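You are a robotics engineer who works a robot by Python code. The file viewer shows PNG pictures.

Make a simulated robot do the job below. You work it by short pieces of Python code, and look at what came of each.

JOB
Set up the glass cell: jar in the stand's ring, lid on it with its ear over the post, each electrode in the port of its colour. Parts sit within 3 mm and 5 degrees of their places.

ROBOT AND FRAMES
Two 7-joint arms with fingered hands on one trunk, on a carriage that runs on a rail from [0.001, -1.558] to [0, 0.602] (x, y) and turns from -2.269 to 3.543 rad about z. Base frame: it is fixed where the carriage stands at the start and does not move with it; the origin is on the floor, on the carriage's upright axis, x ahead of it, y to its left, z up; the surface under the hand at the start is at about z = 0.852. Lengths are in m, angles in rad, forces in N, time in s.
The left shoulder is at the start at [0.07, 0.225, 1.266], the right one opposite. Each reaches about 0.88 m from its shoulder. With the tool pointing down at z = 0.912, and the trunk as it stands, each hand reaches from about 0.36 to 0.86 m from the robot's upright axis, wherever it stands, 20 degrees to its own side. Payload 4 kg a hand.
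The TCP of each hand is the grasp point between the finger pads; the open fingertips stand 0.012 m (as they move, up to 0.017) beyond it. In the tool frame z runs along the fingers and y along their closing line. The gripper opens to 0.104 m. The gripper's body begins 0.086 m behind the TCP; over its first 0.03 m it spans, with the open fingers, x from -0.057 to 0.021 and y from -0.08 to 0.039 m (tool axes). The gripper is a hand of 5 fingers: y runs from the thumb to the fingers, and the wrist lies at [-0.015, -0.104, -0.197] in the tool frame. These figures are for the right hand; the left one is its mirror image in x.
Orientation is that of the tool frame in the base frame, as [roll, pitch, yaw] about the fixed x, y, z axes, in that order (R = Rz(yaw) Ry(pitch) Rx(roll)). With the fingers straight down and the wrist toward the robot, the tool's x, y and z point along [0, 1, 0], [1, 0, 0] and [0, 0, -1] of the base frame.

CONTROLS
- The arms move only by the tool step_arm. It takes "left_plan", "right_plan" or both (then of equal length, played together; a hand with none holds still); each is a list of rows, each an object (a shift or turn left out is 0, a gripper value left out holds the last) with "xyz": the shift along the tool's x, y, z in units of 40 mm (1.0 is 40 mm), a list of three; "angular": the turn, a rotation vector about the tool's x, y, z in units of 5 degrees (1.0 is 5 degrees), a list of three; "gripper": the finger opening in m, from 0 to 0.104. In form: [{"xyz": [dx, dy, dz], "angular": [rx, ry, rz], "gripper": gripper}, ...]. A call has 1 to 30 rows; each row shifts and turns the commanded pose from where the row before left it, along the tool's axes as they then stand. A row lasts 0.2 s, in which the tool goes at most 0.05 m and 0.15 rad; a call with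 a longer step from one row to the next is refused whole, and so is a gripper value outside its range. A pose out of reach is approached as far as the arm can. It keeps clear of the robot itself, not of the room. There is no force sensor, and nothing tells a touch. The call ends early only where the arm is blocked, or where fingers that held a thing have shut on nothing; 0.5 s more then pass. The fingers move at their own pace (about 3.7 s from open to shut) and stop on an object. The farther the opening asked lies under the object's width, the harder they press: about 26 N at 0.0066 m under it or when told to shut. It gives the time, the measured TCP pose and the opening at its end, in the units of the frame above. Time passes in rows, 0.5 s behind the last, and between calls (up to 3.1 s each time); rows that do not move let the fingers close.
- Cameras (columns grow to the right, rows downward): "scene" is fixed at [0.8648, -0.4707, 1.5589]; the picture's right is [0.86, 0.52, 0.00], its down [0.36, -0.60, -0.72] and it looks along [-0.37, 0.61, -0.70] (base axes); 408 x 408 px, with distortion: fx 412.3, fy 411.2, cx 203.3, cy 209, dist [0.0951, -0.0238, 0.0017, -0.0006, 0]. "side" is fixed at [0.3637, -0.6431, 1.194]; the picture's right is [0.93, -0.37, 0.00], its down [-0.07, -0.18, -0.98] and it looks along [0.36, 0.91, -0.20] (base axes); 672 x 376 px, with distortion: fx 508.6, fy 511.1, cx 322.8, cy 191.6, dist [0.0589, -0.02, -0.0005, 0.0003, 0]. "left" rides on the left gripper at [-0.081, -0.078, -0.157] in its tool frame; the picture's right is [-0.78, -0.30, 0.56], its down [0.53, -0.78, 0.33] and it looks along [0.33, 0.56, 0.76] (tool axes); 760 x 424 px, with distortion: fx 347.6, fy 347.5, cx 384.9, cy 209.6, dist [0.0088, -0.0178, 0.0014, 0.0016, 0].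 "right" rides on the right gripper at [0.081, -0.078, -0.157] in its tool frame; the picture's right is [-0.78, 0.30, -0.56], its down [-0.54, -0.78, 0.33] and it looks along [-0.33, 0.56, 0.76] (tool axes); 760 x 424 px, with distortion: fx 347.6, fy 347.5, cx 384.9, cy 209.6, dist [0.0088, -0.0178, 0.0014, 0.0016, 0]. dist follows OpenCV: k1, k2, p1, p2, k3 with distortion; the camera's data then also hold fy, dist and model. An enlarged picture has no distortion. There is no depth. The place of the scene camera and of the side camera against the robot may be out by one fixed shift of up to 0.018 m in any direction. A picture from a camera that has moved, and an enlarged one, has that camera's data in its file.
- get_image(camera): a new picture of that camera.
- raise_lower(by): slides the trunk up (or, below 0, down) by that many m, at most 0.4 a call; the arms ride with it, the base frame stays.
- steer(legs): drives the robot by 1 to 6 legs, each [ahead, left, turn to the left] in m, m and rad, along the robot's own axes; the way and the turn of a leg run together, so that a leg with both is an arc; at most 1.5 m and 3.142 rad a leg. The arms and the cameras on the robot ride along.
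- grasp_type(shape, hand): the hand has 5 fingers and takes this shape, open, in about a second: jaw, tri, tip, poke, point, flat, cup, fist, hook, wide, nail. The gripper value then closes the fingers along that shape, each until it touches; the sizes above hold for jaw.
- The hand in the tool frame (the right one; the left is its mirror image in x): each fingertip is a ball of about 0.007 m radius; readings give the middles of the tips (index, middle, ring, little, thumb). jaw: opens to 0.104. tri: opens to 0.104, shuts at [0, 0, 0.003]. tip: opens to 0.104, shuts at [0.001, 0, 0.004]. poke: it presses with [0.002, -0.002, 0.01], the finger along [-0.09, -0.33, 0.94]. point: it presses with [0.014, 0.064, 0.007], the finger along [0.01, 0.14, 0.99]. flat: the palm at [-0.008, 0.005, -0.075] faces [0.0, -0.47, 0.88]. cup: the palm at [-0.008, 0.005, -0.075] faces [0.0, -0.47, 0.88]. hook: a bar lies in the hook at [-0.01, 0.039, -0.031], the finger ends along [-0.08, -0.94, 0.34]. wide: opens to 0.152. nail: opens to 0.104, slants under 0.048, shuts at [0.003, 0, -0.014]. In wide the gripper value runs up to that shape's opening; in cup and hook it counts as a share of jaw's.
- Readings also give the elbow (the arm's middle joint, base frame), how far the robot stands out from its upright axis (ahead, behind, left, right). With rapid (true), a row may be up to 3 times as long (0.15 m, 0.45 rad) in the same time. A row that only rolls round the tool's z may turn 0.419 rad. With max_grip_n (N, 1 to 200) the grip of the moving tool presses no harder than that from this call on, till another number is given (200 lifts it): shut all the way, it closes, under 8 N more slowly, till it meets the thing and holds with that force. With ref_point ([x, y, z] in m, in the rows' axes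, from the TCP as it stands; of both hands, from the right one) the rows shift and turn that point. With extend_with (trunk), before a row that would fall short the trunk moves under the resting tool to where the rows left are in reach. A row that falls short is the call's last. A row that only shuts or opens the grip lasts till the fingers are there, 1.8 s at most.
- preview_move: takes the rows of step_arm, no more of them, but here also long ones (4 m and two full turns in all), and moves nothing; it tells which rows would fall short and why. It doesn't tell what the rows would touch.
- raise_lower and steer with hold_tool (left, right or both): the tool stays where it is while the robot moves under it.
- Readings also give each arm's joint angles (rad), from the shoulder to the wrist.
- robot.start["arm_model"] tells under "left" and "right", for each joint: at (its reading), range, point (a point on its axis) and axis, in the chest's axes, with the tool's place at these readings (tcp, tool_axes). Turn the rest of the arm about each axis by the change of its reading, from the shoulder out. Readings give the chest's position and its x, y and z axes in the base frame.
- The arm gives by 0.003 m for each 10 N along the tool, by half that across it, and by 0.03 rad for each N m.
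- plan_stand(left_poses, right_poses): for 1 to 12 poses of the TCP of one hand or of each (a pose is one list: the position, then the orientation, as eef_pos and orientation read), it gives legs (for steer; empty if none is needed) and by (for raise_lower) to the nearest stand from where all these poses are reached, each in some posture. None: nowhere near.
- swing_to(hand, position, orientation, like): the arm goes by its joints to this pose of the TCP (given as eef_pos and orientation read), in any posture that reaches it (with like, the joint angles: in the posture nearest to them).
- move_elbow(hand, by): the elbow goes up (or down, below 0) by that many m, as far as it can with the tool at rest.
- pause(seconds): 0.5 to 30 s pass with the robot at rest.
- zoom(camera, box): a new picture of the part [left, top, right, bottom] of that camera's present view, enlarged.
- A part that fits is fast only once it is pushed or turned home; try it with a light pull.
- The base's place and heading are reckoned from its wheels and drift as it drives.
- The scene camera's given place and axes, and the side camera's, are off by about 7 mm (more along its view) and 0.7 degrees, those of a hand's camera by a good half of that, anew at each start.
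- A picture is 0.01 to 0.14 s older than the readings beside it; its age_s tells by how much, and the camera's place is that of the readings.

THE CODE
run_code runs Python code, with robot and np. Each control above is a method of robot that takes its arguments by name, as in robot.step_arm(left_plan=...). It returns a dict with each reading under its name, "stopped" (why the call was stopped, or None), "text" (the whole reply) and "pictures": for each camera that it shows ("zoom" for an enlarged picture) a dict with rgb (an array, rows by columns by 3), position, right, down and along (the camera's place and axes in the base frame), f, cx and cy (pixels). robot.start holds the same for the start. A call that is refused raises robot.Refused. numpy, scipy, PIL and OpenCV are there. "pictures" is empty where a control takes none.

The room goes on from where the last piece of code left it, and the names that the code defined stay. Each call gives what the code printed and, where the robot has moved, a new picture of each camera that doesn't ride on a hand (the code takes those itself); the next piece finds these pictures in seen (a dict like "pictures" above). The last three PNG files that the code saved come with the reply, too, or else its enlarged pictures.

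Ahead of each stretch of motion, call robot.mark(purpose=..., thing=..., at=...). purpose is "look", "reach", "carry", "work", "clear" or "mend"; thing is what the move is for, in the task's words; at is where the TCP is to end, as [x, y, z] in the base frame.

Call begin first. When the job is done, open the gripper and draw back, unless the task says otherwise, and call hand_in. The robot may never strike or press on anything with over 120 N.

Request:
begin()

```text
The code runs in /workdir/runs/start0.
time: 0.0
left_eef_pos: [0.5294, 0.2511, 1.2116]
left_orientation: [3.141, 0.0, 1.571]
left_gripper_width: 0.1036
left_shape: jaw
left_fingertips: [[-0.0059, 0.0582, 0.003], [0.0116, 0.0594, 0.0032], [0.0276, 0.06, 0.0001], [0.0428, 0.0575, -0.0191], [-0.0003, -0.0584, 0.0018]]
left_joint angles: [1.264, 0.887, -0.693, 2.021, 1.093, -1.836, 0.813]
left_elbow: [0.2915, 0.4805, 1.214]
right_eef_pos: [0.6236, -0.1813, 1.2282]
right_orientation: [3.141, 0.001, 1.57]
right_gripper_width: 0.1037
right_shape: jaw
right_fingertips: [[0.0063, 0.0578, 0.0029], [-0.0113, 0.0588, 0.0035], [-0.0274, 0.0592, -0.0003], [-0.0431, 0.0567, -0.0191], [0.0002, -0.0588, 0.0014]]
right_joint angles: [1.457, 0.614, -0.915, 1.651, -2.164, 1.745, -2.363]
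right_elbow: [0.3564, -0.4074, 1.2466]
trunk travel left (down, up): [-0.761, 0.179]
robot x, y, heading: [0.0002, 0.0005, -0.001]
stands out: [0.7, 0.228, 0.822, 1.778]
chest position: [-0.0, -0.0002, 1.2672]
chest axes: [[1.0, 0.0, 0.0], [0.0, 1.0, 0.0], [0.0, 0.0, 1.0]]
at 0 s; pictures: scene, side
```

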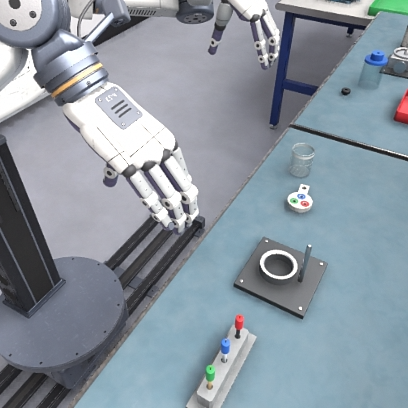

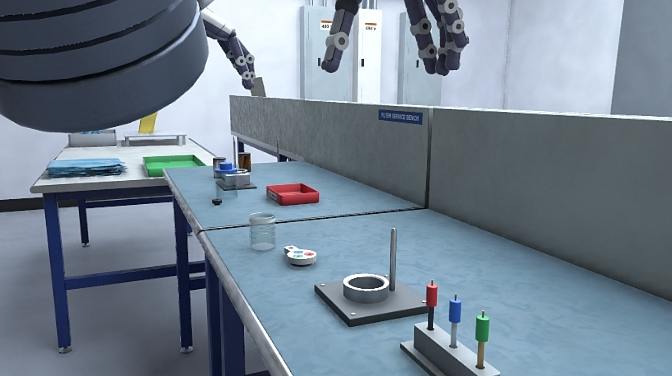

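```python
import cv2, json
from PIL import Image
print(robot.start.keys())
for k,v in robot.start.items():
    if k not in('pictures','text'): print(k,v)
for c,p in robot.start['pictures'].items():
    print(c,{k:v for k,v in p.items() if k!='rgb'})
z1=robot.zoom(camera='scene',box=[265,130,345,220])
z2=robot.zoom(camera='scene',box=[225,225,335,325])
z3=robot.zoom(camera='scene',box=[170,305,275,408])
```

```text
dict_keys(['stopped', 'text', 'time', 'left_eef_pos', 'left_orientation', 'left_gripper_width', 'left_shape', 'left_fingertips', 'left_joint angles', 'left_elbow', 'right_eef_pos', 'right_orientation', 'right_gripper_width', 'right_shape', 'right_fingertips', 'right_joint angles', 'right_elbow', 'trunk travel left (down, up)', 'robot x, y, heading', 'stands out', 'chest position', 'chest axes', 'pictures', 'arm_model'])
stopped None
time 0.0
left_eef_pos [0.5294, 0.2511, 1.2116]
left_orientation [3.141, 0.0, 1.571]
left_gripper_width 0.1036
left_shape jaw
left_fingertips [[-0.0059, 0.0582, 0.003], [0.0116, 0.0594, 0.0032], [0.0276, 0.06, 0.0001], [0.0428, 0.0575, -0.0191], [-0.0003, -0.0584, 0.0018]]
left_joint angles [1.264, 0.887, -0.693, 2.021, 1.093, -1.836, 0.813]
left_elbow [0.2915, 0.4805, 1.214]
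right_eef_pos [0.6236, -0.1813, 1.2282]
right_orientation [3.141, 0.001, 1.57]
right_gripper_width 0.1037
right_shape jaw
right_fingertips [[0.0063, 0.0578, 0.0029], [-0.0113, 0.0588, 0.0035], [-0.0274, 0.0592, -0.0003], [-0.0431, 0.0567, -0.0191], [0.0002, -0.0588, 0.0014]]
right_joint angles [1.457, 0.614, -0.915, 1.651, -2.164, 1.745, -2.363]
right_elbow [0.3564, -0.4074, 1.2466]
trunk travel left (down, up) [-0.761, 0.179]
robot x, y, heading [0.0002, 0.0005, -0.001]
stands out [0.7, 0.228, 0.822, 1.778]
chest position [-0.0, -0.0002, 1.2672]
chest axes [[1.0, 0.0, 0.0], [0.0, 1.0, 0.0], [0.0, 0.0, 1.0]]
arm_model {'left': {'at': [1.26414, 0.88733, -0.69324, 2.02196, 1.09188, -1.83609, 0.8135], 'range': [[-1.15192, 2.96706], [-0.40143, 2.56563], [-2.56563, 2.56563], [0.03491, 2.51327], [-2.86234, 2.86234], [-2.00713, 2.00713], [-3.00197, 3.00197]], 'point': [[0.07, 0.155, 0.0], [0.07, 0.225, 0.0], [0.1314, 0.3041, -0.0194], [0.2887, 0.4806, -0.0531], [0.3438, 0.4192, 0.0108], [0.4246, 0.2666, 0.1432], [0.4577, 0.2666, 0.0993]], 'axis': [[0.0, -1.0, 0.0], [0.3018, 0.0, 0.9534], [-0.602, -0.7754, 0.1906], [0.3758, -0.4857, -0.7892], [-0.3716, 0.7012, -0.6085], [-0.5803, -0.687, -0.4373], [-0.6018, 0.0001, 0.7986]], 'slides': [False, False, False, False, False, False, False], 'tcp': [0.5291, 0.2516, -0.054], 'tool_axes': [[-0.0001, 1.0, -0.0001], [1.0, 0.0001, 0.0], [0.0, -0.0001, -1.0]]}, 'right': {'at': [1.45752, 0.61418, -0.91403, 1.65073, -2.16351, 1.74498, -2.36387], 'range': [[-1.15192, 2.96706], [-0.40143, 2.56563], [-2.56563, 2.56563], [0.03491, 2.51327], [-2.86234, 2.86234], [-2.00713, 2.00713], [-3.00197, 3.00197]], 'point': [[0.07, -0.155, 0.0], [0.07, -0.225, 0.0], [0.1528, -0.2838, -0.0094], [0.3565, -0.408, -0.0203], [0.4202, -0.3477, 0.0362], [0.5194, -0.1973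, 0.1582], [0.5525, -0.1973, 0.1142]], 'axis': [[0.0, -1.0, 0.0], [-0.113, 0.0, -0.9936], [0.812, -0.5763, -0.0924], [-0.2601, -0.499, 0.8266], [0.456, 0.6911, 0.5607], [-0.5606, 0.7124, -0.4221], [0.6017, 0.0003, -0.7987]], 'slides': [False, False, False, False, False, False, False], 'tcp': [0.6239, -0.1823, -0.0391], 'tool_axes': [[-0.0003, 1.0, 0.0001], [1.0, 0.0003, -0.0001], [-0.0001, 0.0001, -1.0]]}}
scene {'position': array([ 0.8648, -0.4707,  1.5589]), 'right': array([0.8555, 0.5178, 0.    ]), 'down': array([ 0.3609, -0.5962, -0.7172]), 'along': array([-0.3714,  0.6135, -0.6969]), 'f': 412.3, 'cx': 203.3, 'cy': 209.0, 'fy': 411.2, 'dist': array([ 0.0951, -0.0238,  0.0017, -0.0006,  0.    ]), 'model': 'radial', 'age_s': 0.104}
right {'position': array([ 0.5461, -0.1011,  1.3834]), 'right': array([ 0.2963, -0.7757,  0.5572]), 'down': array([-0.7765, -0.5353, -0.3324]), 'along': array([ 0.556 , -0.3342, -0.761 ]), 'f': 347.6, 'cx': 384.9, 'cy': 209.6, 'fy': 347.5, 'dist': array([ 0.0088, -0.0178,  0.0014,  0.0016,  0.    ]), 'model': 'radial', 'age_s': 0.117}
left {'position': array([0.4504, 0.1706, 1.37  ]), 'right': array([-0.2954, -0.7762, -0.557 ]), 'down': array([-0.7779,  0.5339, -0.3315]), 'along': array([ 0.5547,  0.3352, -0.7615]), 'f': 347.6, 'cx': 384.9, 'cy': 209.6, 'fy': 347.5, 'dist': array([ 0.0088, -0.0178,  0.0014,  0.0016,  0.    ]), 'model': 'radial', 'age_s': 0.12}
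side {'position': array([ 0.3637, -0.6431,  1.194 ]), 'right': array([ 0.9299, -0.3678,  0.    ]), 'down': array([-0.0726, -0.1836, -0.9803]), 'along': array([ 0.3606,  0.9116, -0.1975]), 'f': 508.6, 'cx': 322.8, 'cy': 191.6, 'fy': 511.1, 'dist': array([ 0.0589, -0.02  , -0.0005,  0.0003,  0.    ]), 'model': 'radial', 'age_s': 0.108}
at 0 s; pictures: 002_zoom.png, 003_zoom.png, 004_zoom.png
```

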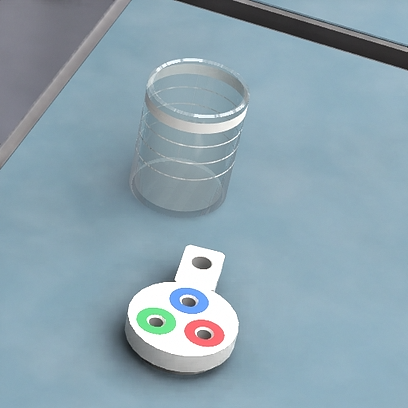

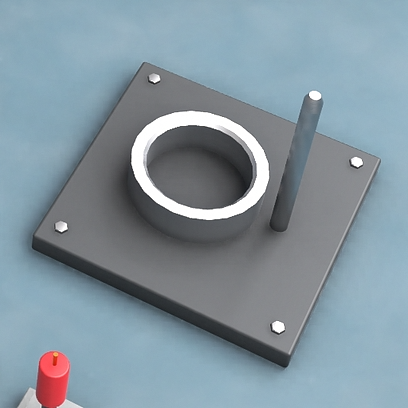

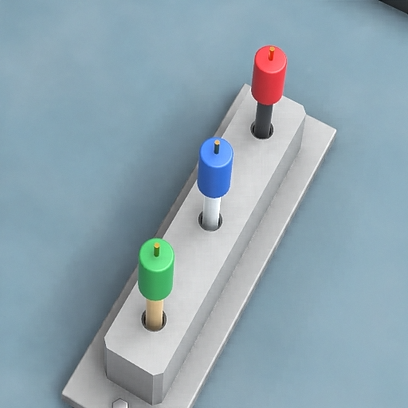

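```python
s1=robot.zoom(camera='side',box=[230,200,350,280])
s2=robot.zoom(camera='side',box=[300,215,450,335])
s3=robot.zoom(camera='side',box=[385,270,525,376])
for z in (z1,z2,z3,s1,s2,s3):
    p=z['pictures']['zoom']; print(p['rgb'].shape,{k:v for k,v in p.items() if k!='rgb'})
```

```text
(408, 408, 3) {'position': array([ 0.8648, -0.4707,  1.5589]), 'right': array([0.8555, 0.5178, 0.    ]), 'down': array([ 0.3609, -0.5962, -0.7172]), 'along': array([-0.3714,  0.6135, -0.6969]), 'f': 1871.5, 'cx': -253.9, 'cy': 358.1, 'age_s': 0.104}
(408, 408, 3) {'position': array([ 0.8648, -0.4707,  1.5589]), 'right': array([0.8555, 0.5178, 0.    ]), 'down': array([ 0.3609, -0.5962, -0.7172]), 'along': array([-0.3714,  0.6135, -0.6969]), 'f': 1543.5, 'cx': -80.7, 'cy': -41.5, 'age_s': 0.104}
(408, 408, 3) {'position': array([ 0.8648, -0.4707,  1.5589]), 'right': array([0.8555, 0.5178, 0.    ]), 'down': array([ 0.3609, -0.5962, -0.7172]), 'along': array([-0.3714,  0.6135, -0.6969]), 'f': 1615.1, 'cx': 129.4, 'cy': -365.3, 'age_s': 0.104}
(378, 672, 3) {'position': array([ 0.3637, -0.6431,  1.194 ]), 'right': array([ 0.9299, -0.3678,  0.    ]), 'down': array([-0.0726, -0.1836, -0.9803]), 'along': array([ 0.3606,  0.9116, -0.1975]), 'f': 2415.0, 'cx': 491.1, 'cy': -39.7, 'age_s': 0.108}
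(378, 672, 3) {'position': array([ 0.3637, -0.6431,  1.194 ]), 'right': array([ 0.9299, -0.3678,  0.    ]), 'down': array([-0.0726, -0.1836, -0.9803]), 'along': array([ 0.3606,  0.9116, -0.1975]), 'f': 1615.0, 'cx': 170.9, 'cy': -73.8, 'age_s': 0.108}
(378, 672, 3) {'position': array([ 0.3637, -0.6431,  1.194 ]), 'right': array([ 0.9299, -0.3678,  0.    ]), 'down': array([-0.0726, -0.1836, -0.9803]), 'along': array([ 0.3606,  0.9116, -0.1975]), 'f': 1833.0, 'cx': -135.9, 'cy': -278.7, 'age_s': 0.108}
at 0 s; pictures: 005_zoom.png, 006_zoom.png, 007_zoom.png
```

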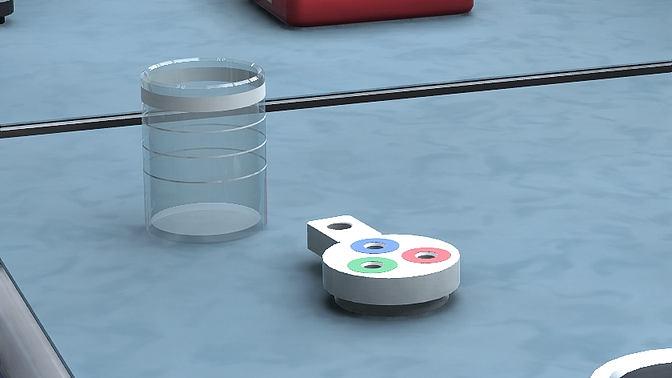

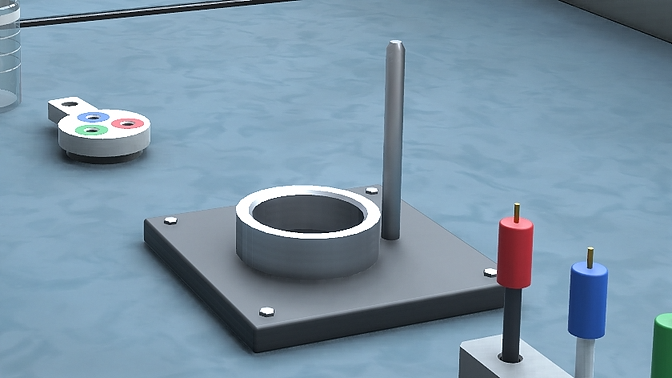

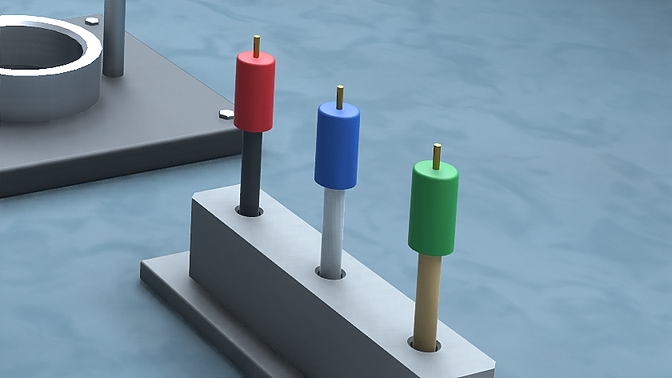

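```python
r0=robot.get_image(camera='right')['pictures']['right']; l0=robot.get_image(camera='left')['pictures']['left']
Image.fromarray(r0['rgb']).save('r0.png'); Image.fromarray(l0['rgb']).save('l0.png')
```

```text
at 0 s; pictures: r0.png, l0.png
```

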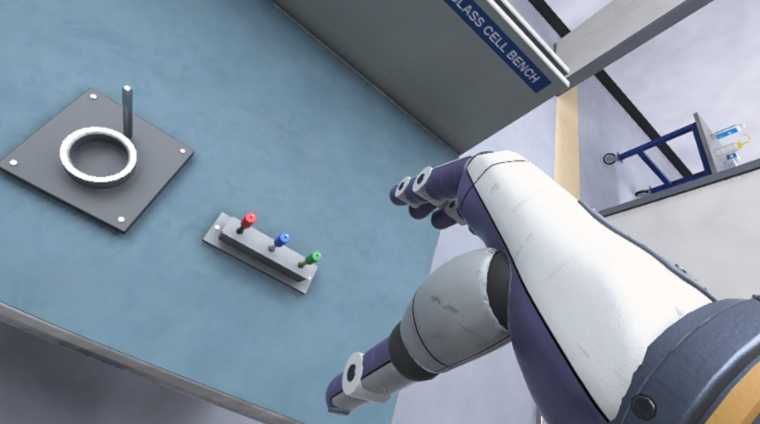

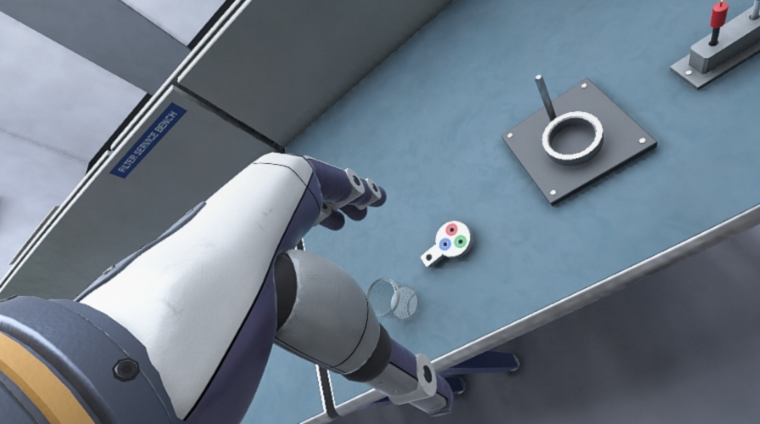

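```python
def Z(cam,box): return robot.zoom(camera=cam,box=box)['pictures']['zoom']
za=Z('right',[0,75,250,235]); zb=Z('left',[480,65,700,210]); zc=Z('left',[340,210,520,330])
for p in (za,zb,zc): print(p['rgb'].shape,{k:v for k,v in p.items() if k!='rgb'})
```

```text
(422, 760, 3) {'position': array([ 0.5461, -0.1011,  1.3834]), 'right': array([ 0.2963, -0.7757,  0.5572]), 'down': array([-0.7765, -0.5353, -0.3324]), 'along': array([ 0.556 , -0.3342, -0.761 ]), 'f': 888.1, 'cx': 1032.0, 'cy': 356.6, 'age_s': 0.117}
(422, 760, 3) {'position': array([0.4504, 0.1706, 1.37  ]), 'right': array([-0.2954, -0.7762, -0.557 ]), 'down': array([-0.7779,  0.5339, -0.3315]), 'along': array([ 0.5547,  0.3352, -0.7615]), 'f': 999.7, 'cx': -212.2, 'cy': 420.5, 'age_s': 0.12}
(422, 760, 3) {'position': array([0.4504, 0.1706, 1.37  ]), 'right': array([-0.2954, -0.7762, -0.557 ]), 'down': array([-0.7779,  0.5339, -0.3315]), 'along': array([ 0.5547,  0.3352, -0.7615]), 'f': 1222.7, 'cx': 221.8, 'cy': -1.3, 'age_s': 0.12}
at 0 s; pictures: 010_zoom.png, 011_zoom.png, 012_zoom.png
```

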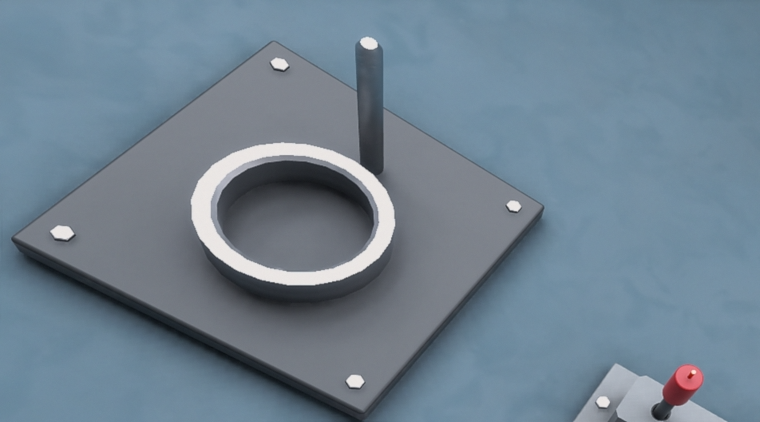

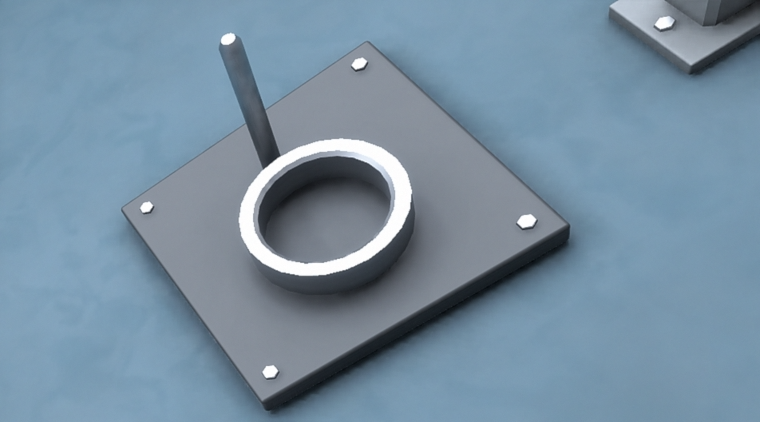

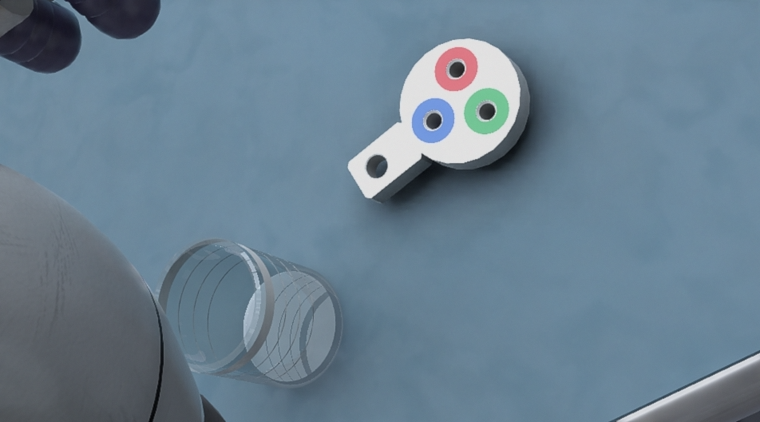

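```python
zd=Z('right',[190,200,340,300]); ze=Z('left',[640,0,760,95])
for p in (zd,ze): print(p['rgb'].shape,{k:v for k,v in p.items() if k!='rgb'})
```

```text
(422, 760, 3) {'position': array([ 0.5461, -0.1011,  1.3834]), 'right': array([ 0.2963, -0.7757,  0.5572]), 'down': array([-0.7765, -0.5353, -0.3324]), 'along': array([ 0.556 , -0.3342, -0.761 ]), 'f': 1464.4, 'cx': 885.8, 'cy': 41.0, 'age_s': 0.117}
(422, 760, 3) {'position': array([0.4504, 0.1706, 1.37  ]), 'right': array([-0.2954, -0.7762, -0.557 ]), 'down': array([-0.7779,  0.5339, -0.3315]), 'along': array([ 0.5547,  0.3352, -0.7615]), 'f': 1433.9, 'cx': -906.5, 'cy': 895.8, 'age_s': 0.12}
at 0 s; pictures: 013_zoom.png, 014_zoom.png
```

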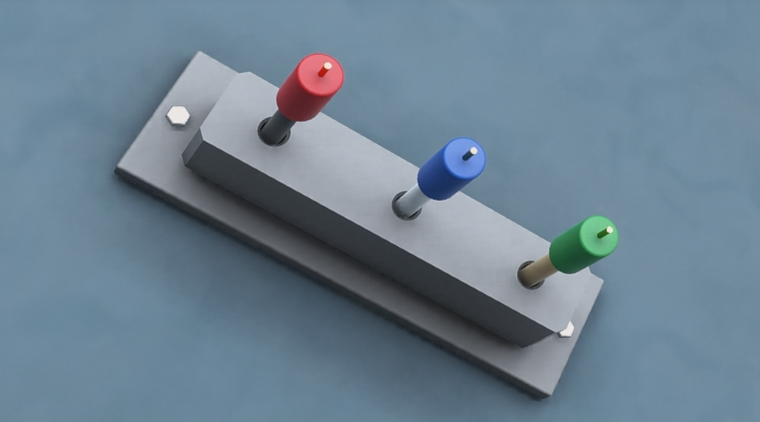

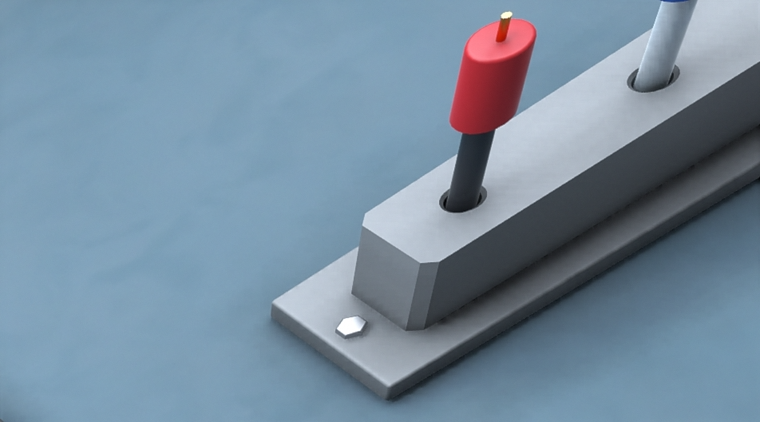

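```python
from scipy.spatial.transform import Rotation as Rot
from scipy.optimize import least_squares
Z1,Z2,Z3,S1,S2,S3=[z['pictures']['zoom'] for z in (z1,z2,z3,s1,s2,s3)]
def bright(p,uv,r=12,fr=0.7):
    g=p['rgb'].astype(float).min(2); u,v=int(round(uv[0])),int(round(uv[1]))
    u0,v0=max(u-r,0),max(v-r,0)
    w=g[v0:v+r+1,u0:u+r+1]; lo=np.percentile(w,30); t=lo+(w.max()-lo)*fr
    m=(w>t).astype(np.uint8); n,l,st,c=cv2.connectedComponentsWithStats(m)
    k=1+np.argmax(st[1:,4]); return c[k]+[u0,v0]
def colring(p,uv,col,r=30):
    im=p['rgb'].astype(float); u,v=int(uv[0]),int(uv[1]); u0,v0=max(u-r,0),max(v-r,0)
    w=im[v0:v+r+1,u0:u+r+1]; R,G,B=w[...,0],w[...,1],w[...,2]
    m={'r':R-G>45,'g':(G-R>35)&(G-B>15),'b':(B-R>60)&(B-G>35)}[col].astype(np.uint8)
    cs,_=cv2.findContours(m,cv2.RETR_EXTERNAL,cv2.CHAIN_APPROX_NONE); c=max(cs,key=lambda c:cv2.contourArea(cv2.convexHull(c)))
    e=cv2.fitEllipse(cv2.convexHull(c)); return np.array(e[0])+[u0,v0],e[1]
obs=[]
def add(cam,p,d,ref=False):
    for k,uv in d.items():
        q=bright(p,uv) if ref else np.array(uv,float)
        obs.append((cam,p,k,q))
add('scene',Z2,dict(NL=(154,78),FL=(357,162),NR=(61,227),FR=(278,327),post=(315,95.5)),1)
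add('side',S2,dict(NL=(170,220),FL=(372,190),NR=(267,311),FR=(490,271),post=(396,42)),0)
add('right',za,dict(NL=(62,233),FL=(279,64),NR=(355,381),FR=(514,206),post=(369,43),rb=(602,402)),1)
add('left',zb,dict(NL=(270,372),FL=(147,207),NR=(527,221),FR=(359,64),post=(228,39)),1)
add('left',ze,dict(rb=(351.5,325.5),pr=(506.5,15),hr=(463,198),hb=(653.5,78)))
add('right',zd,dict(pr=(327.5,65.5),pb=(473,151),pg=(608.5,230),hr=(274,131),hb=(406.5,205),hg=(531,274.5)))
add('scene',Z3,dict(pr=(272,48.5),pb=(217.5,142),pg=(157,245.5),hr=(262,130),hb=(210.5,220.5),hg=(153.5,320.5)))
add('side',S3,dict(pr=(257,36),pb=(340,86.5),pg=(437,145),hr=(249.5,211.5),hb=(330,272.5),hg=(424.5,344)))
for cam,p,d in (('scene',Z1,dict(r=(204,333),g=(156,321),b=(188,301))),('side',S1,dict(r=(426,255),g=(372,265),b=(374,246))),('left',zc,dict(r=(456,69),g=(486,111),b=(433,120)))):
    for k,uv in d.items():
        c,ax=colring(p,uv,k); obs.append((cam,p,'l'+k,c)); print(cam,k,c,ax)
add('scene',Z1,dict(ear=(202,263))); add('side',S1,dict(ear=(339.5,226))); add('left',zc,dict(ear=(376.5,166)))
def camR(p): return np.array([p['right'],p['down'],p['along']]).T
def corr(p,d):
    R=camR(p); u,_,vt=np.linalg.svd(R); R=u@vt
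    return p['position']+R@d[:3], R@Rot.from_rotvec(d[3:]).as_matrix()
def proj(p,X,d=np.zeros(6)):
    c,R=corr(p,d); q=(np.asarray(X)-c)@R; x=q[...,0]/q[...,2]; y=q[...,1]/q[...,2]
    if 'dist' in p:
        k1,k2,p1,p2,k3=p['dist']; r2=x*x+y*y; s=1+k1*r2+k2*r2*r2
        x,y=x*s+2*p1*x*y+p2*(r2+2*x*x), y*s+p1*(r2+2*y*y)+2*p2*x*y
    return np.stack([p['f']*x+p['cx'],p.get('fy',p['f'])*y+p['cy']],-1)
def ray(p,uv,d=np.zeros(6)):
    c,R=corr(p,d)
    if 'dist' in p:
        K=np.array([[p['f'],0,p['cx']],[0,p['fy'],p['cy']],[0,0,1]]); x,y=cv2.undistortPoints(np.array([[uv]],float),K,p['dist'])[0,0]
    else: x,y=(uv[0]-p['cx'])/p['f'],(uv[1]-p['cy'])/p['f']
    v=R@np.array([x,y,1]); return c,v/np.linalg.norm(v)
def tri(rays):
    A=sum(np.eye(3)-np.outer(v,v) for c,v in rays); b=sum((np.eye(3)-np.outer(v,v))@c for c,v in rays); return np.linalg.solve(A,b)
def onz(p,uv,z,d=np.zeros(6)):
    c,v=ray(p,uv,d); return c+v*(z-c[2])/v[2]
cams=['scene','side','left','right']
sig={'scene':[.008,.008,.012,.012,.012,.012],'side':[.008,.008,.012,.012,.012,.012],'left':[.003,.003,.004,.006,.006,.006],'right':[.003,.003,.004,.006,.006,.006]}
def BA(obs,extra=None,verbose=True):
    names=sorted({o[2] for o in obs})
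    X0=np.array([tri([ray(o[1],o[3]) for o in obs if o[2]==n]) for n in names])
    def un(x): return {c:x[6*i:6*i+6] for i,c in enumerate(cams)},{n:x[24+3*i:27+3*i] for i,n in enumerate(names)}
    def res(x):
        D,P=un(x); r=[]
        for o in obs:
            cam,p,n,uv=o[:4]; r+=list((proj(p,P[n],D[cam])-uv)/(o[4] if len(o)>4 else 0.7))
        for c in cams: r+=list(D[c]/sig[c])
        for g in (['NL','FL','NR','FR'],['hr','hb','hg'],['lr','lg','lb']):
            zz=np.array([P[n][2] for n in g]); r+=list((zz-zz.mean())/0.0002)
        if extra: r+=list(extra(D,P))
        return np.array(r)
    s=least_squares(res,np.r_[np.zeros(24),X0.ravel()],x_scale=0.01); D,P=un(s.x)
    sd=np.sqrt(np.diag(np.linalg.inv(s.jac.T@s.jac))); SD,SP=un(sd)
    if verbose:
        print('cost',s.cost,len(s.fun)-len(s.x))
        for c in cams: print(c,D[c].round(4),SD[c].round(4))
        for n in names: print(n,P[n].round(4),SP[n].round(4))
        for o in obs:
            e=proj(o[1],P[o[2]],D[o[0]])-o[3]
            if np.abs(e).max()>2*(o[4] if len(o)>4 else 0.7): print('big',o[0],o[2],e.round(1))
    return D,P
np.set_printoptions(suppress=True,precision=4,linewidth=150)
D,P=BA(obs)
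```

```text
scene r [203.85256577 332.75187492] (26.856128692626953, 40.640350341796875)
scene g [155.83099556 320.41775513] (26.756065368652344, 40.3189697265625)
scene b [188.48965645 300.26762009] (25.52630615234375, 39.53767395019531)
side r [425.8677597  254.92546082] (16.15975570678711, 49.29701232910156)
side g [372.01024246 264.7157135 ] (16.812482833862305, 50.526424407958984)
side b [374.66116524 245.49927902] (15.314997673034668, 48.907135009765625)
left r [455.74189186  68.65935516] (40.943580627441406, 46.307613372802734)
left g [486.01228142 110.63749504] (43.40065383911133, 47.87607955932617)
left b [432.60691452 120.09197807] (40.767791748046875, 45.692325592041016)
cost 7.961927877022544 72
scene [ 0.0015  0.0004 -0.0019  0.0034  0.0104  0.0114] [0.0032 0.0038 0.0057 0.0028 0.0035 0.0033]
side [ 0.0075 -0.0006 -0.008   0.0026 -0.002   0.0018] [0.0034 0.0039 0.0063 0.0023 0.0037 0.0028]
left [ 0.001  -0.0008 -0.0009  0.0016  0.003  -0.0038] [0.0025 0.0025 0.0026 0.0034 0.0032 0.0031]
right [-0.0022 -0.0003 -0.002  -0.0036 -0.0038  0.    ] [0.0023 0.0022 0.0025 0.0033 0.0031 0.0032]
FL [0.8025 0.1342 0.8621] [0.004  0.003  0.0054]
FR [0.8028 0.0084 0.8621] [0.0039 0.0027 0.0054]
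NL [0.6769 0.1343 0.862 ] [0.0031 0.0029 0.0054]
NR [0.6773 0.0082 0.862 ] [0.0031 0.0025 0.0054]
ear [0.6864 0.3449 0.8662] [0.0035 0.0044 0.0056]
hb [ 0.7305 -0.1689  0.8858] [0.0033 0.0029 0.0052]
hg [ 0.7307 -0.2192  0.8858] [0.0034 0.0032 0.0052]
hr [ 0.7305 -0.119   0.8858] [0.0033 0.0027 0.0052]
lb [0.6915 0.3106 0.8668] [0.0035 0.0041 0.0055]
lg [0.682  0.2862 0.8668] [0.0034 0.0039 0.0055]
lr [0.7079 0.2901 0.8668] [0.0035 0.0039 0.0055]
pb [ 0.7308 -0.1687  0.9539] [0.0033 0.0029 0.0046]
pg [ 0.731  -0.2188  0.9537] [0.0033 0.0032 0.0046]
post [0.7803 0.0715 0.9694] [0.0036 0.0026 0.0045]
pr [ 0.7308 -0.1187  0.9542] [0.0033 0.0027 0.0046]
rb [ 0.7302 -0.0908  0.8555] [0.0034 0.0027 0.0055]
at 0 s; pictures: none, as the robot has not moved
```

```python
def circfit(xy):
    A=np.c_[2*xy,np.ones(len(xy))]; s=np.linalg.lstsq(A,(xy**2).sum(1),rcond=None)[0]; r=np.sqrt(s[2]+s[0]**2+s[1]**2)
    return s[:2],r,np.std(np.linalg.norm(xy-s[:2],axis=1)-r)
def ringcont(p,t=200):
    g=p['rgb'].min(2); m=(g>t).astype(np.uint8)
    cs,h=cv2.findContours(m,cv2.RETR_CCOMP,cv2.CHAIN_APPROX_NONE); cs=sorted(cs,key=cv2.contourArea,reverse=True)
    return cs[0][:,0].astype(float),cs[1][:,0].astype(float)
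for z in (0.880,0.882,0.884):
  for cam,p in (('scene',Z2),('side',S2),('right',za),('left',zb)):
    o,i=ringcont(p,205 if cam=='right' else 225)
    print(z,cam,circfit(np.array([onz(p,u,z,D[cam])[:2] for u in o])),circfit(np.array([onz(p,u,z,D[cam])[:2] for u in i]))[1])
j1=Z('side',[240,205,290,255]); j2=Z('scene',[283,138,323,182]); j3=Z('side',[275,240,325,272])
for p in (j1,j2,j3): print(p['rgb'].shape,{k:v for k,v in p.items() if k in('f','cx','cy')})
```

```text
0.88 scene (array([0.7288, 0.0733]), np.float64(0.03771288152380173), np.float64(0.0002266700124295891)) 0.031006920995884018
0.88 side (array([0.7329, 0.0776]), np.float64(0.037588705624084416), np.float64(0.00043778321071544213)) 0.031080984723778276
0.88 right (array([0.7307, 0.0721]), np.float64(0.037688350128244695), np.float64(0.00017854309583939003)) 0.03173518103672749
0.88 left (array([0.7313, 0.0708]), np.float64(0.037626609409028386), np.float64(0.00018436450471927794)) 0.031567946834401325
0.882 scene (array([0.7292, 0.0717]), np.float64(0.03760195294106061), np.float64(0.00022600328577777147)) 0.0309157173099772
0.882 side (array([0.7306, 0.073 ]), np.float64(0.03735090184721742), np.float64(0.00043501358885083055)) 0.03088435184073853
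0.882 right (array([0.7299, 0.0714]), np.float64(0.03753873757936268), np.float64(0.00017783432807525024)) 0.0316092009577872
0.882 left (array([0.7302, 0.0712]), np.float64(0.03747313342405006), np.float64(0.00018361249638255698)) 0.031439183658277185
0.884 scene (array([0.7296, 0.0701]), np.float64(0.0374910243583145), np.float64(0.000225336559125945)) 0.030824513624062768
0.884 side (array([0.7283, 0.0684]), np.float64(0.03711309807035325), np.float64(0.00043224396698623275)) 0.030687718957718844
0.884 right (array([0.7292, 0.0707]), np.float64(0.037389125030472724), np.float64(0.0001771255603111084)) 0.03148322087884824
0.884 left (array([0.729 , 0.0716]), np.float64(0.037319657439063125), np.float64(0.00018286048804583247)) 0.031310420482135524
(378, 672, 3) {'f': 3864.9, 'cx': 774.7, 'cy': -101.3}
(408, 408, 3) {'f': 3828.9, 'cx': -716.2, 'cy': 658.0}
(378, 672, 3) {'f': 6040.8, 'cx': 606.2, 'cy': -571.9}
at 0 s; pictures: 015_zoom.png, 016_zoom.png, 017_zoom.png
```

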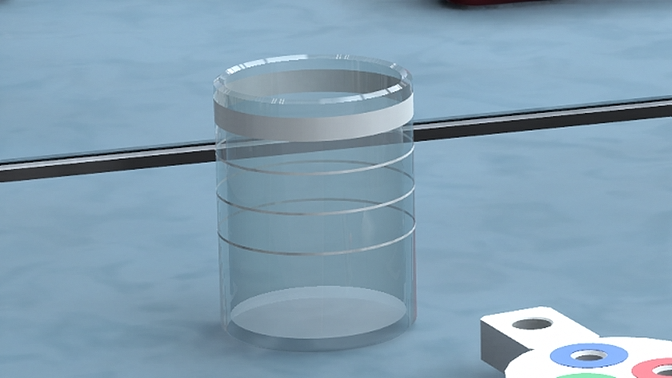

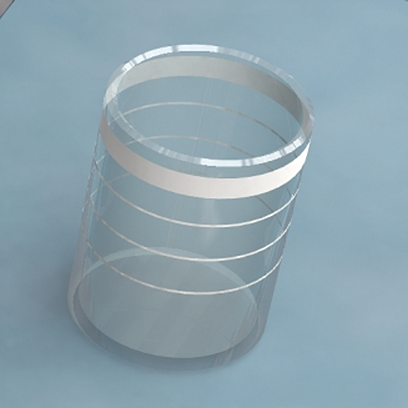

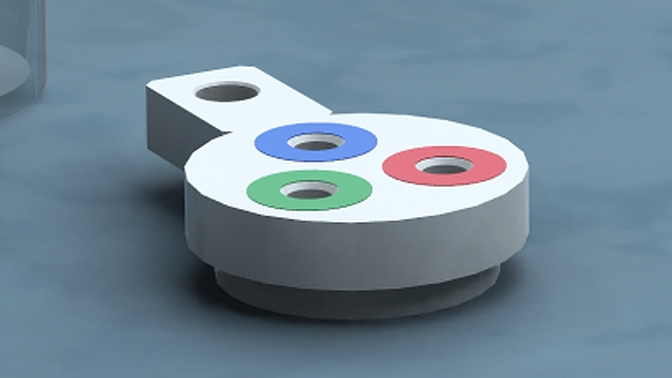

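```python
jt=tri([ray(j1,(313,79.5),D['side']),ray(j2,(208.5,106),D['scene']),ray(zc,(211,305),D['left'])]); print('jar top',jt)
jb=tri([ray(j1,(319,312),D['side']),ray(j2,(167,302),D['scene']),ray(zc,(289.5,326),D['left'])]); print('jar floor',jb)
def circ(c,r,n=90):
    t=np.linspace(0,2*np.pi,n); return np.asarray(c)+np.c_[r*np.cos(t),r*np.sin(t),0*t]
def overlay(p,d,curves,name,s=2):
    im=cv2.resize(p['rgb'],None,fx=s,fy=s,interpolation=cv2.INTER_CUBIC).copy()
    for c in curves:
        uv=(proj(p,np.atleast_2d(c),d)+0.5)*s-0.5
        for u in uv:
            if np.all(np.abs(u)<1e4): cv2.circle(im,(int(round(u[0])),int(round(u[1]))),1,(255,0,255),-1)
    Image.fromarray(im).save(name)
print('jar outer', [np.linalg.norm(onz(j1,u,jt[2],D['side'])-jt) for u in ((213,82),(413,78))],[np.linalg.norm(onz(j2,u,jt[2],D['scene'])-jt) for u in ((103,97),(314,118),(195,44),(225,168))])
lc=(P['lr']+P['lg']+P['lb'])/3; print('lid c',lc,[np.linalg.norm(P[k]-lc) for k in('lr','lg','lb','ear')],[np.degrees(np.arctan2(*(P[k]-lc)[1::-1])) for k in('lr','lg','lb','ear')])
zt=0.8475
J=[circ([jt[0],jt[1],z],0.0275) for z in (zt,jt[2])]+[circ(jt,0.0245)]
L=[circ(lc,0.029),circ(lc-[0,0,.012],.029),circ([lc[0],lc[1],zt],.0238),circ(P['ear'],.0055,30)]+[circ(P[k],.005,30) for k in('lr','lg','lb')]
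overlay(j1,D['side'],J,'o1.png');overlay(j2,D['scene'],J,'o2.png');overlay(j3,D['side'],L,'o3.png')
```

```text
jar top [0.6445 0.4211 0.9231]
jar floor [0.6447 0.4225 0.8521]
jar outer [np.float64(0.02914670651853365), np.float64(0.029268773446573866)] [np.float64(0.028077946590939644), np.float64(0.030394281503711654), np.float64(0.03076733423654225), np.float64(0.02846290746782793)]
lid c [0.6938 0.2957 0.8668] [np.float64(0.015174692164594846), np.float64(0.015123561981974802), np.float64(0.015147452351819739), np.float64(0.04979036226955306)] [np.float64(-21.362725148393544), np.float64(-141.37035316225086), np.float64(98.80093236864401), np.float64(98.48892406110464)]
at 0 s; pictures: o1.png, o2.png, o3.png
```

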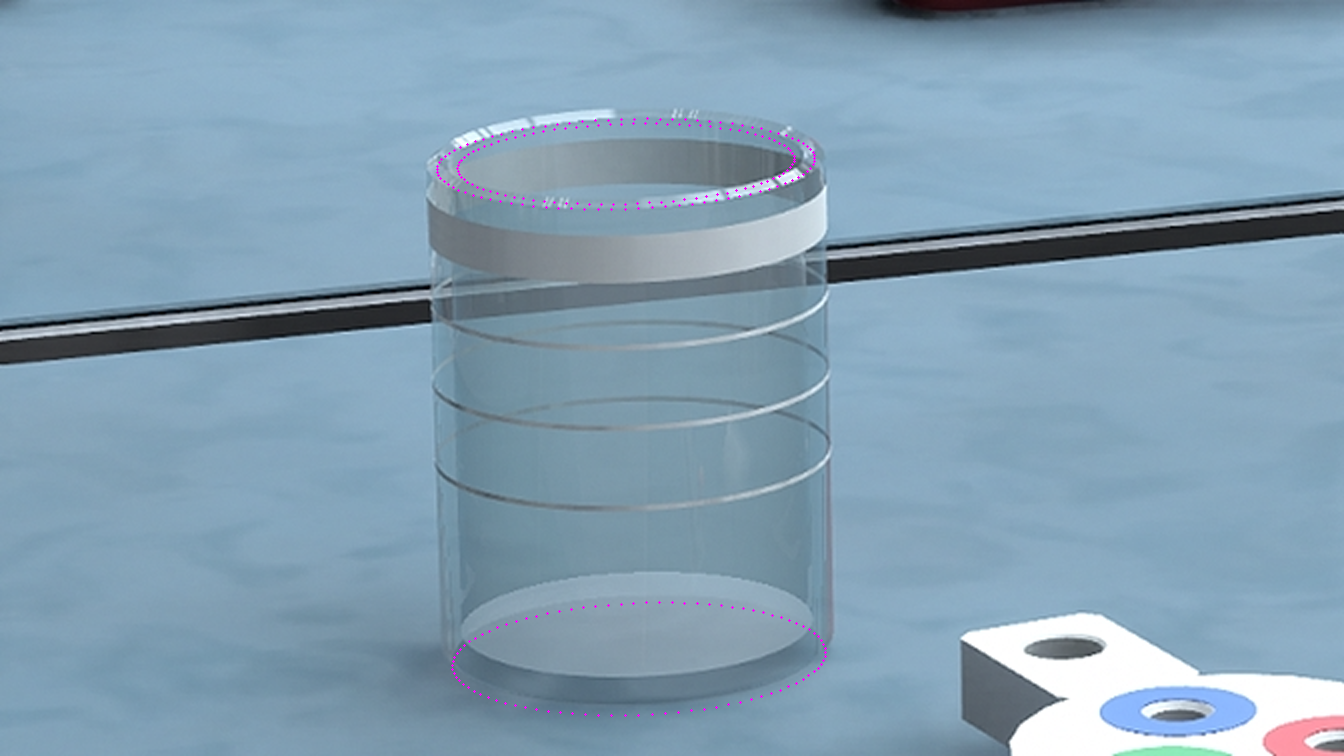

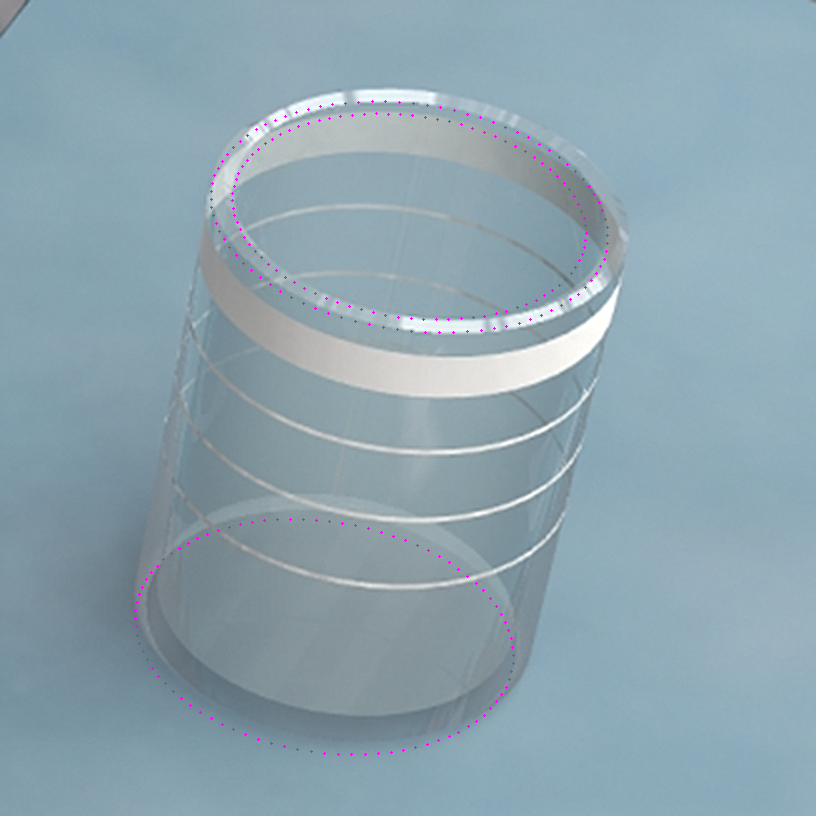

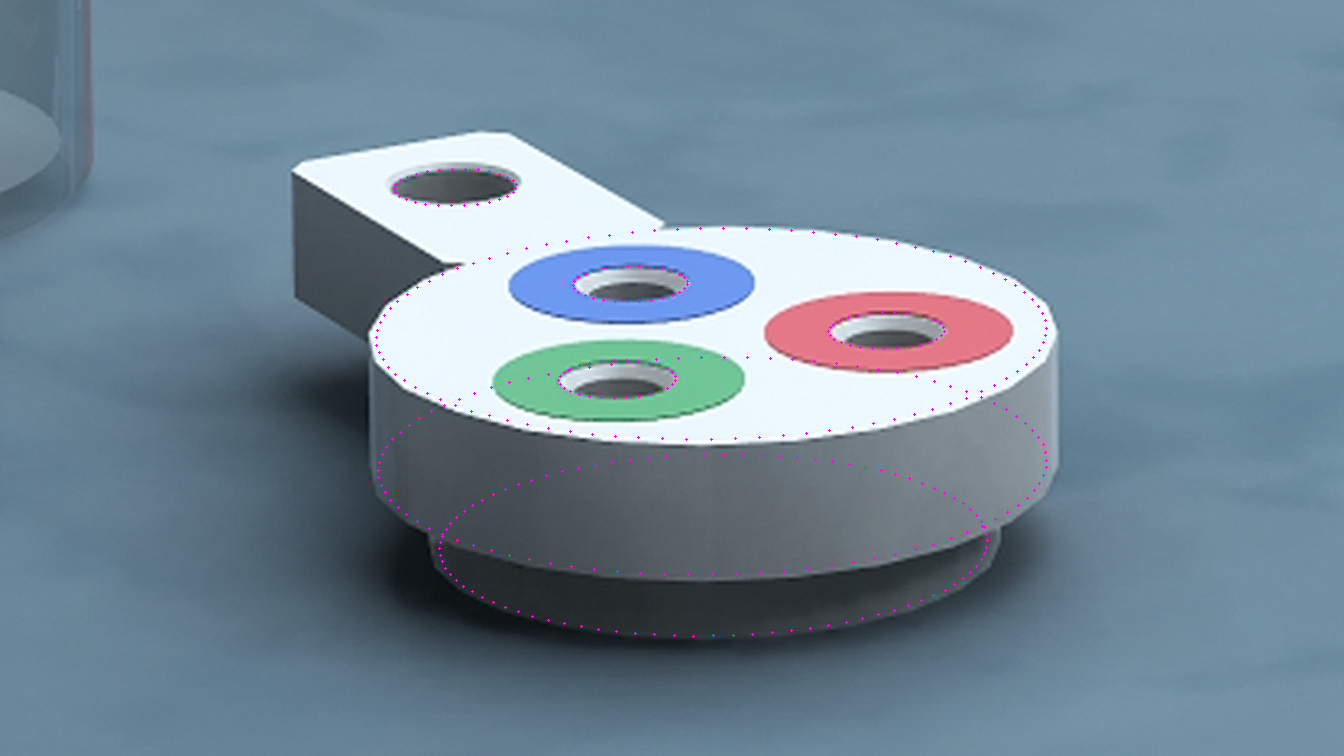

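```python
from scipy.spatial.transform import Slerp
def Rh(deg):  # fingers down, tool y heading deg
    return Rot.from_euler('xyz',[np.pi,0,np.pi/2+np.radians(deg)]).as_matrix()
def pose(r,h): return np.array(r[h+'_eef_pos']),Rot.from_euler('xyz',r[h+'_orientation']).as_matrix()
last=robot.start
cmd={h:pose(last,h) for h in('left','right')}
def P6(p,R): return [float(v) for v in list(p)+list(Rot.from_matrix(R).as_euler('xyz'))]
def rows_from(p0,R0,poses,grips=None):
    rows=[];p,R=p0,R0
    for i,(q,Q) in enumerate(poses):
        row={'xyz':[float(v) for v in R.T@(q-p)/0.04],'angular':[float(v) for v in Rot.from_matrix(R.T@Q).as_rotvec()/np.radians(5)]}
        if grips is not None and grips[i] is not None: row['gripper']=float(grips[i])
        rows.append(row);p,R=q,Q
    return rows
A=np.array
Lp=[(A([.645,.422,.99]),Rh(0)),(A([.645,.422,.912]),Rh(0)),(A([.645,.422,.97]),Rh(0)),(A([.73,.0714,.97]),Rh(-70)),(A([.73,.0714,.924]),Rh(-70)),(A([.73,.0714,1.0]),Rh(-70)),(A([.694,.296,.95]),Rh(8.5)),(A([.694,.296,.87]),Rh(8.5)),(A([.73,.0714,1.0]),Rh(-90)),(A([.73,.0714,.95]),Rh(-90))]
Rp=[(A([.731,-.219,1.02]),Rh(15)),(A([.731,-.219,.945]),Rh(15)),(A([.7225,.084,1.05]),Rh(30)),(A([.7225,.084,.97]),Rh(30)),(A([.7225,.058,1.05]),Rh(-25)),(A([.7225,.058,.97]),Rh(-25))]
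print(robot.preview_move(left_plan=rows_from(*cmd['left'],Lp))['text'])
print(robot.preview_move(right_plan=rows_from(*cmd['right'],Rp))['text'])
print(robot.plan_stand(left_poses=[P6(*x) for x in Lp],right_poses=[P6(*x) for x in Rp])['text'])
```

```text
left hand would fall short: row 9, 10 (row 9: the arm is stretched; short by 0.022 m and 0.14 rad; no clear posture reaches the last pose from here; it does with the tool turned by [0.0, -0.524, 0.0] rad about the base axes; with extend_with the robot looks for a place from which the rows are in reach)
left fingertips at the last pose, as now bent (base frame): [[0.724, 0.014, 0.947], [0.741, 0.013, 0.946], [0.758, 0.012, 0.95], [0.773, 0.015, 0.969], [0.73, 0.131, 0.948]]
every row is in reach
right fingertips at the last pose, as now bent (base frame): [[0.777, 0.038, 0.966], [0.771, 0.023, 0.965], [0.764, 0.007, 0.969], [0.756, -0.006, 0.988], [0.669, 0.082, 0.967]]
legs: None
by: None
at 0 s; pictures: scene, side
```

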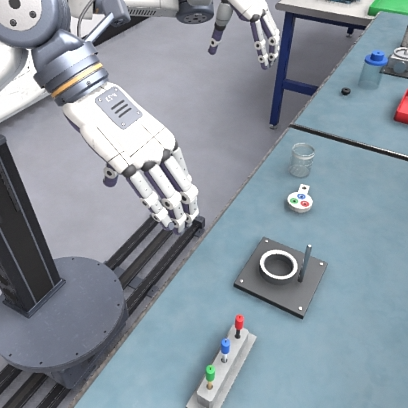

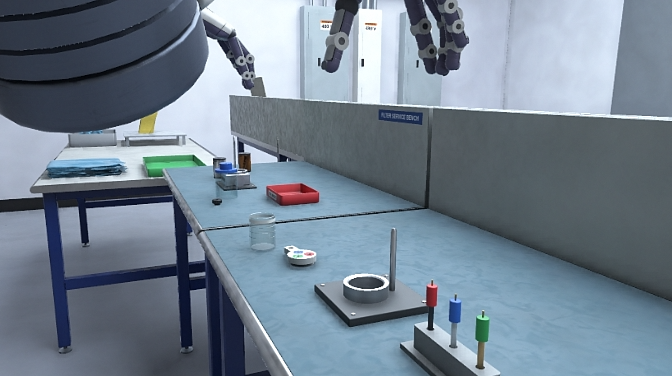

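```python
robot.mark(purpose='reach',thing='jar',at=[0.645,0.422,0.915])
last=robot.grasp_type(shape='tri',hand='left'); print(last['text'])
l1=robot.get_image(camera='left')['pictures']['left']; Image.fromarray(l1['rgb']).save('l1.png')
h1=Z('scene',[195,0,295,80]); Image.fromarray(h1['rgb']).save('h1.png')
h2=Z('side',[300,0,490,90]); Image.fromarray(h2['rgb']).save('h2.png')
```

```text
time: 0.9
left_eef_pos: [0.5294, 0.2511, 1.2117]
left_orientation: [3.141, 0.0, 1.571]
left_gripper_width: 0.1022
left_shape: tri
left_fingertips: [[-0.0088, 0.0571, 0.0035], [0.0086, 0.0588, 0.0046], [0.0253, -0.0077, -0.0508], [0.0366, -0.0089, -0.0563], [-0.0003, -0.0584, 0.0018]]
left_joint angles: [1.264, 0.887, -0.693, 2.023, 1.093, -1.836, 0.813]
left_elbow: [0.2915, 0.4805, 1.214]
right_eef_pos: [0.6235, -0.1813, 1.2282]
right_orientation: [3.141, 0.001, 1.57]
right_gripper_width: 0.1037
right_shape: jaw
right_fingertips: [[0.0063, 0.0578, 0.0029], [-0.0113, 0.0588, 0.0035], [-0.0274, 0.0592, -0.0003], [-0.0431, 0.0567, -0.0191], [0.0002, -0.0588, 0.0014]]
right_joint angles: [1.457, 0.614, -0.915, 1.651, -2.164, 1.745, -2.363]
right_elbow: [0.3564, -0.4074, 1.2466]
trunk travel left (down, up): [-0.761, 0.179]
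robot x, y, heading: [0.0002, 0.0005, -0.001]
stands out: [0.7, 0.228, 0.822, 1.778]
chest position: [-0.0, -0.0002, 1.2672]
chest axes: [[1.0, 0.0, 0.0], [0.0, 1.0, 0.0], [0.0, 0.0, 1.0]]
at 1 s; pictures: scene, side, l1.png, h1.png, h2.png
```

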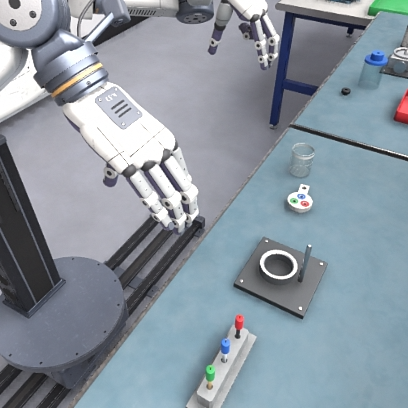

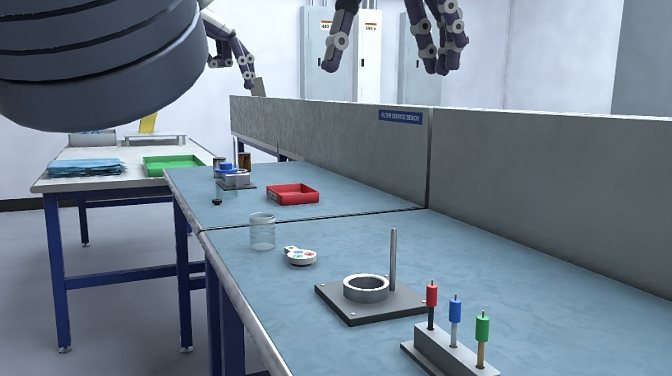

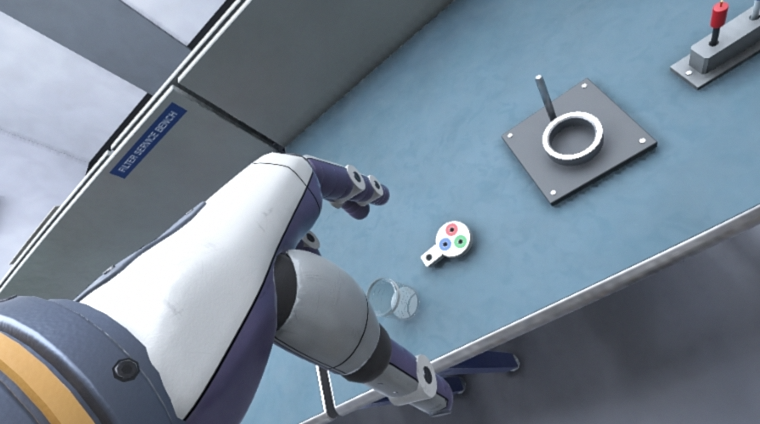

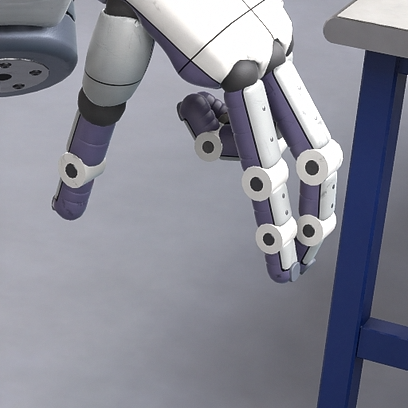

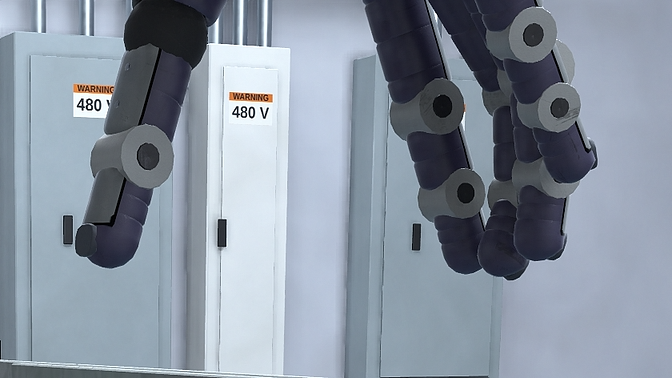

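```python
def tips(r,h):
    p,R=pose(r,h); return p+np.array(r[h+'_fingertips'])@R.T
def ball(p,d,X,r=0.007,n=40):
    c,R=corr(p,d); v=X-c; v/=np.linalg.norm(v); a=np.cross(v,[0.1,0.2,1]); a/=np.linalg.norm(a); b=np.cross(v,a); t=np.linspace(0,2*np.pi,n)
    return np.vstack([X,X+r*(np.outer(np.cos(t),a)+np.outer(np.sin(t),b))])
h3=Z('side',[190,20,290,95]); h4=Z('scene',[95,140,215,245])
overlay(h3,D['side'],[ball(h3,D['side'],X) for X in tips(last,'left')],'o1.png')
overlay(h2,D['side'],[ball(h2,D['side'],X) for X in tips(last,'right')],'o2.png')
overlay(h1,D['scene'],[ball(h1,D['scene'],X) for X in tips(last,'left')],'oa.png')
overlay(h4,D['scene'],[ball(h4,D['scene'],X) for X in tips(last,'right')],'ob.png')
Image.fromarray(np.hstack([np.array(Image.open(f)) for f in('oa.png','ob.png')])).save('o3.png')
import os; os.remove('oa.png'); os.remove('ob.png')
```

```text
at 1 s; pictures: o1.png, o2.png, o3.png
```

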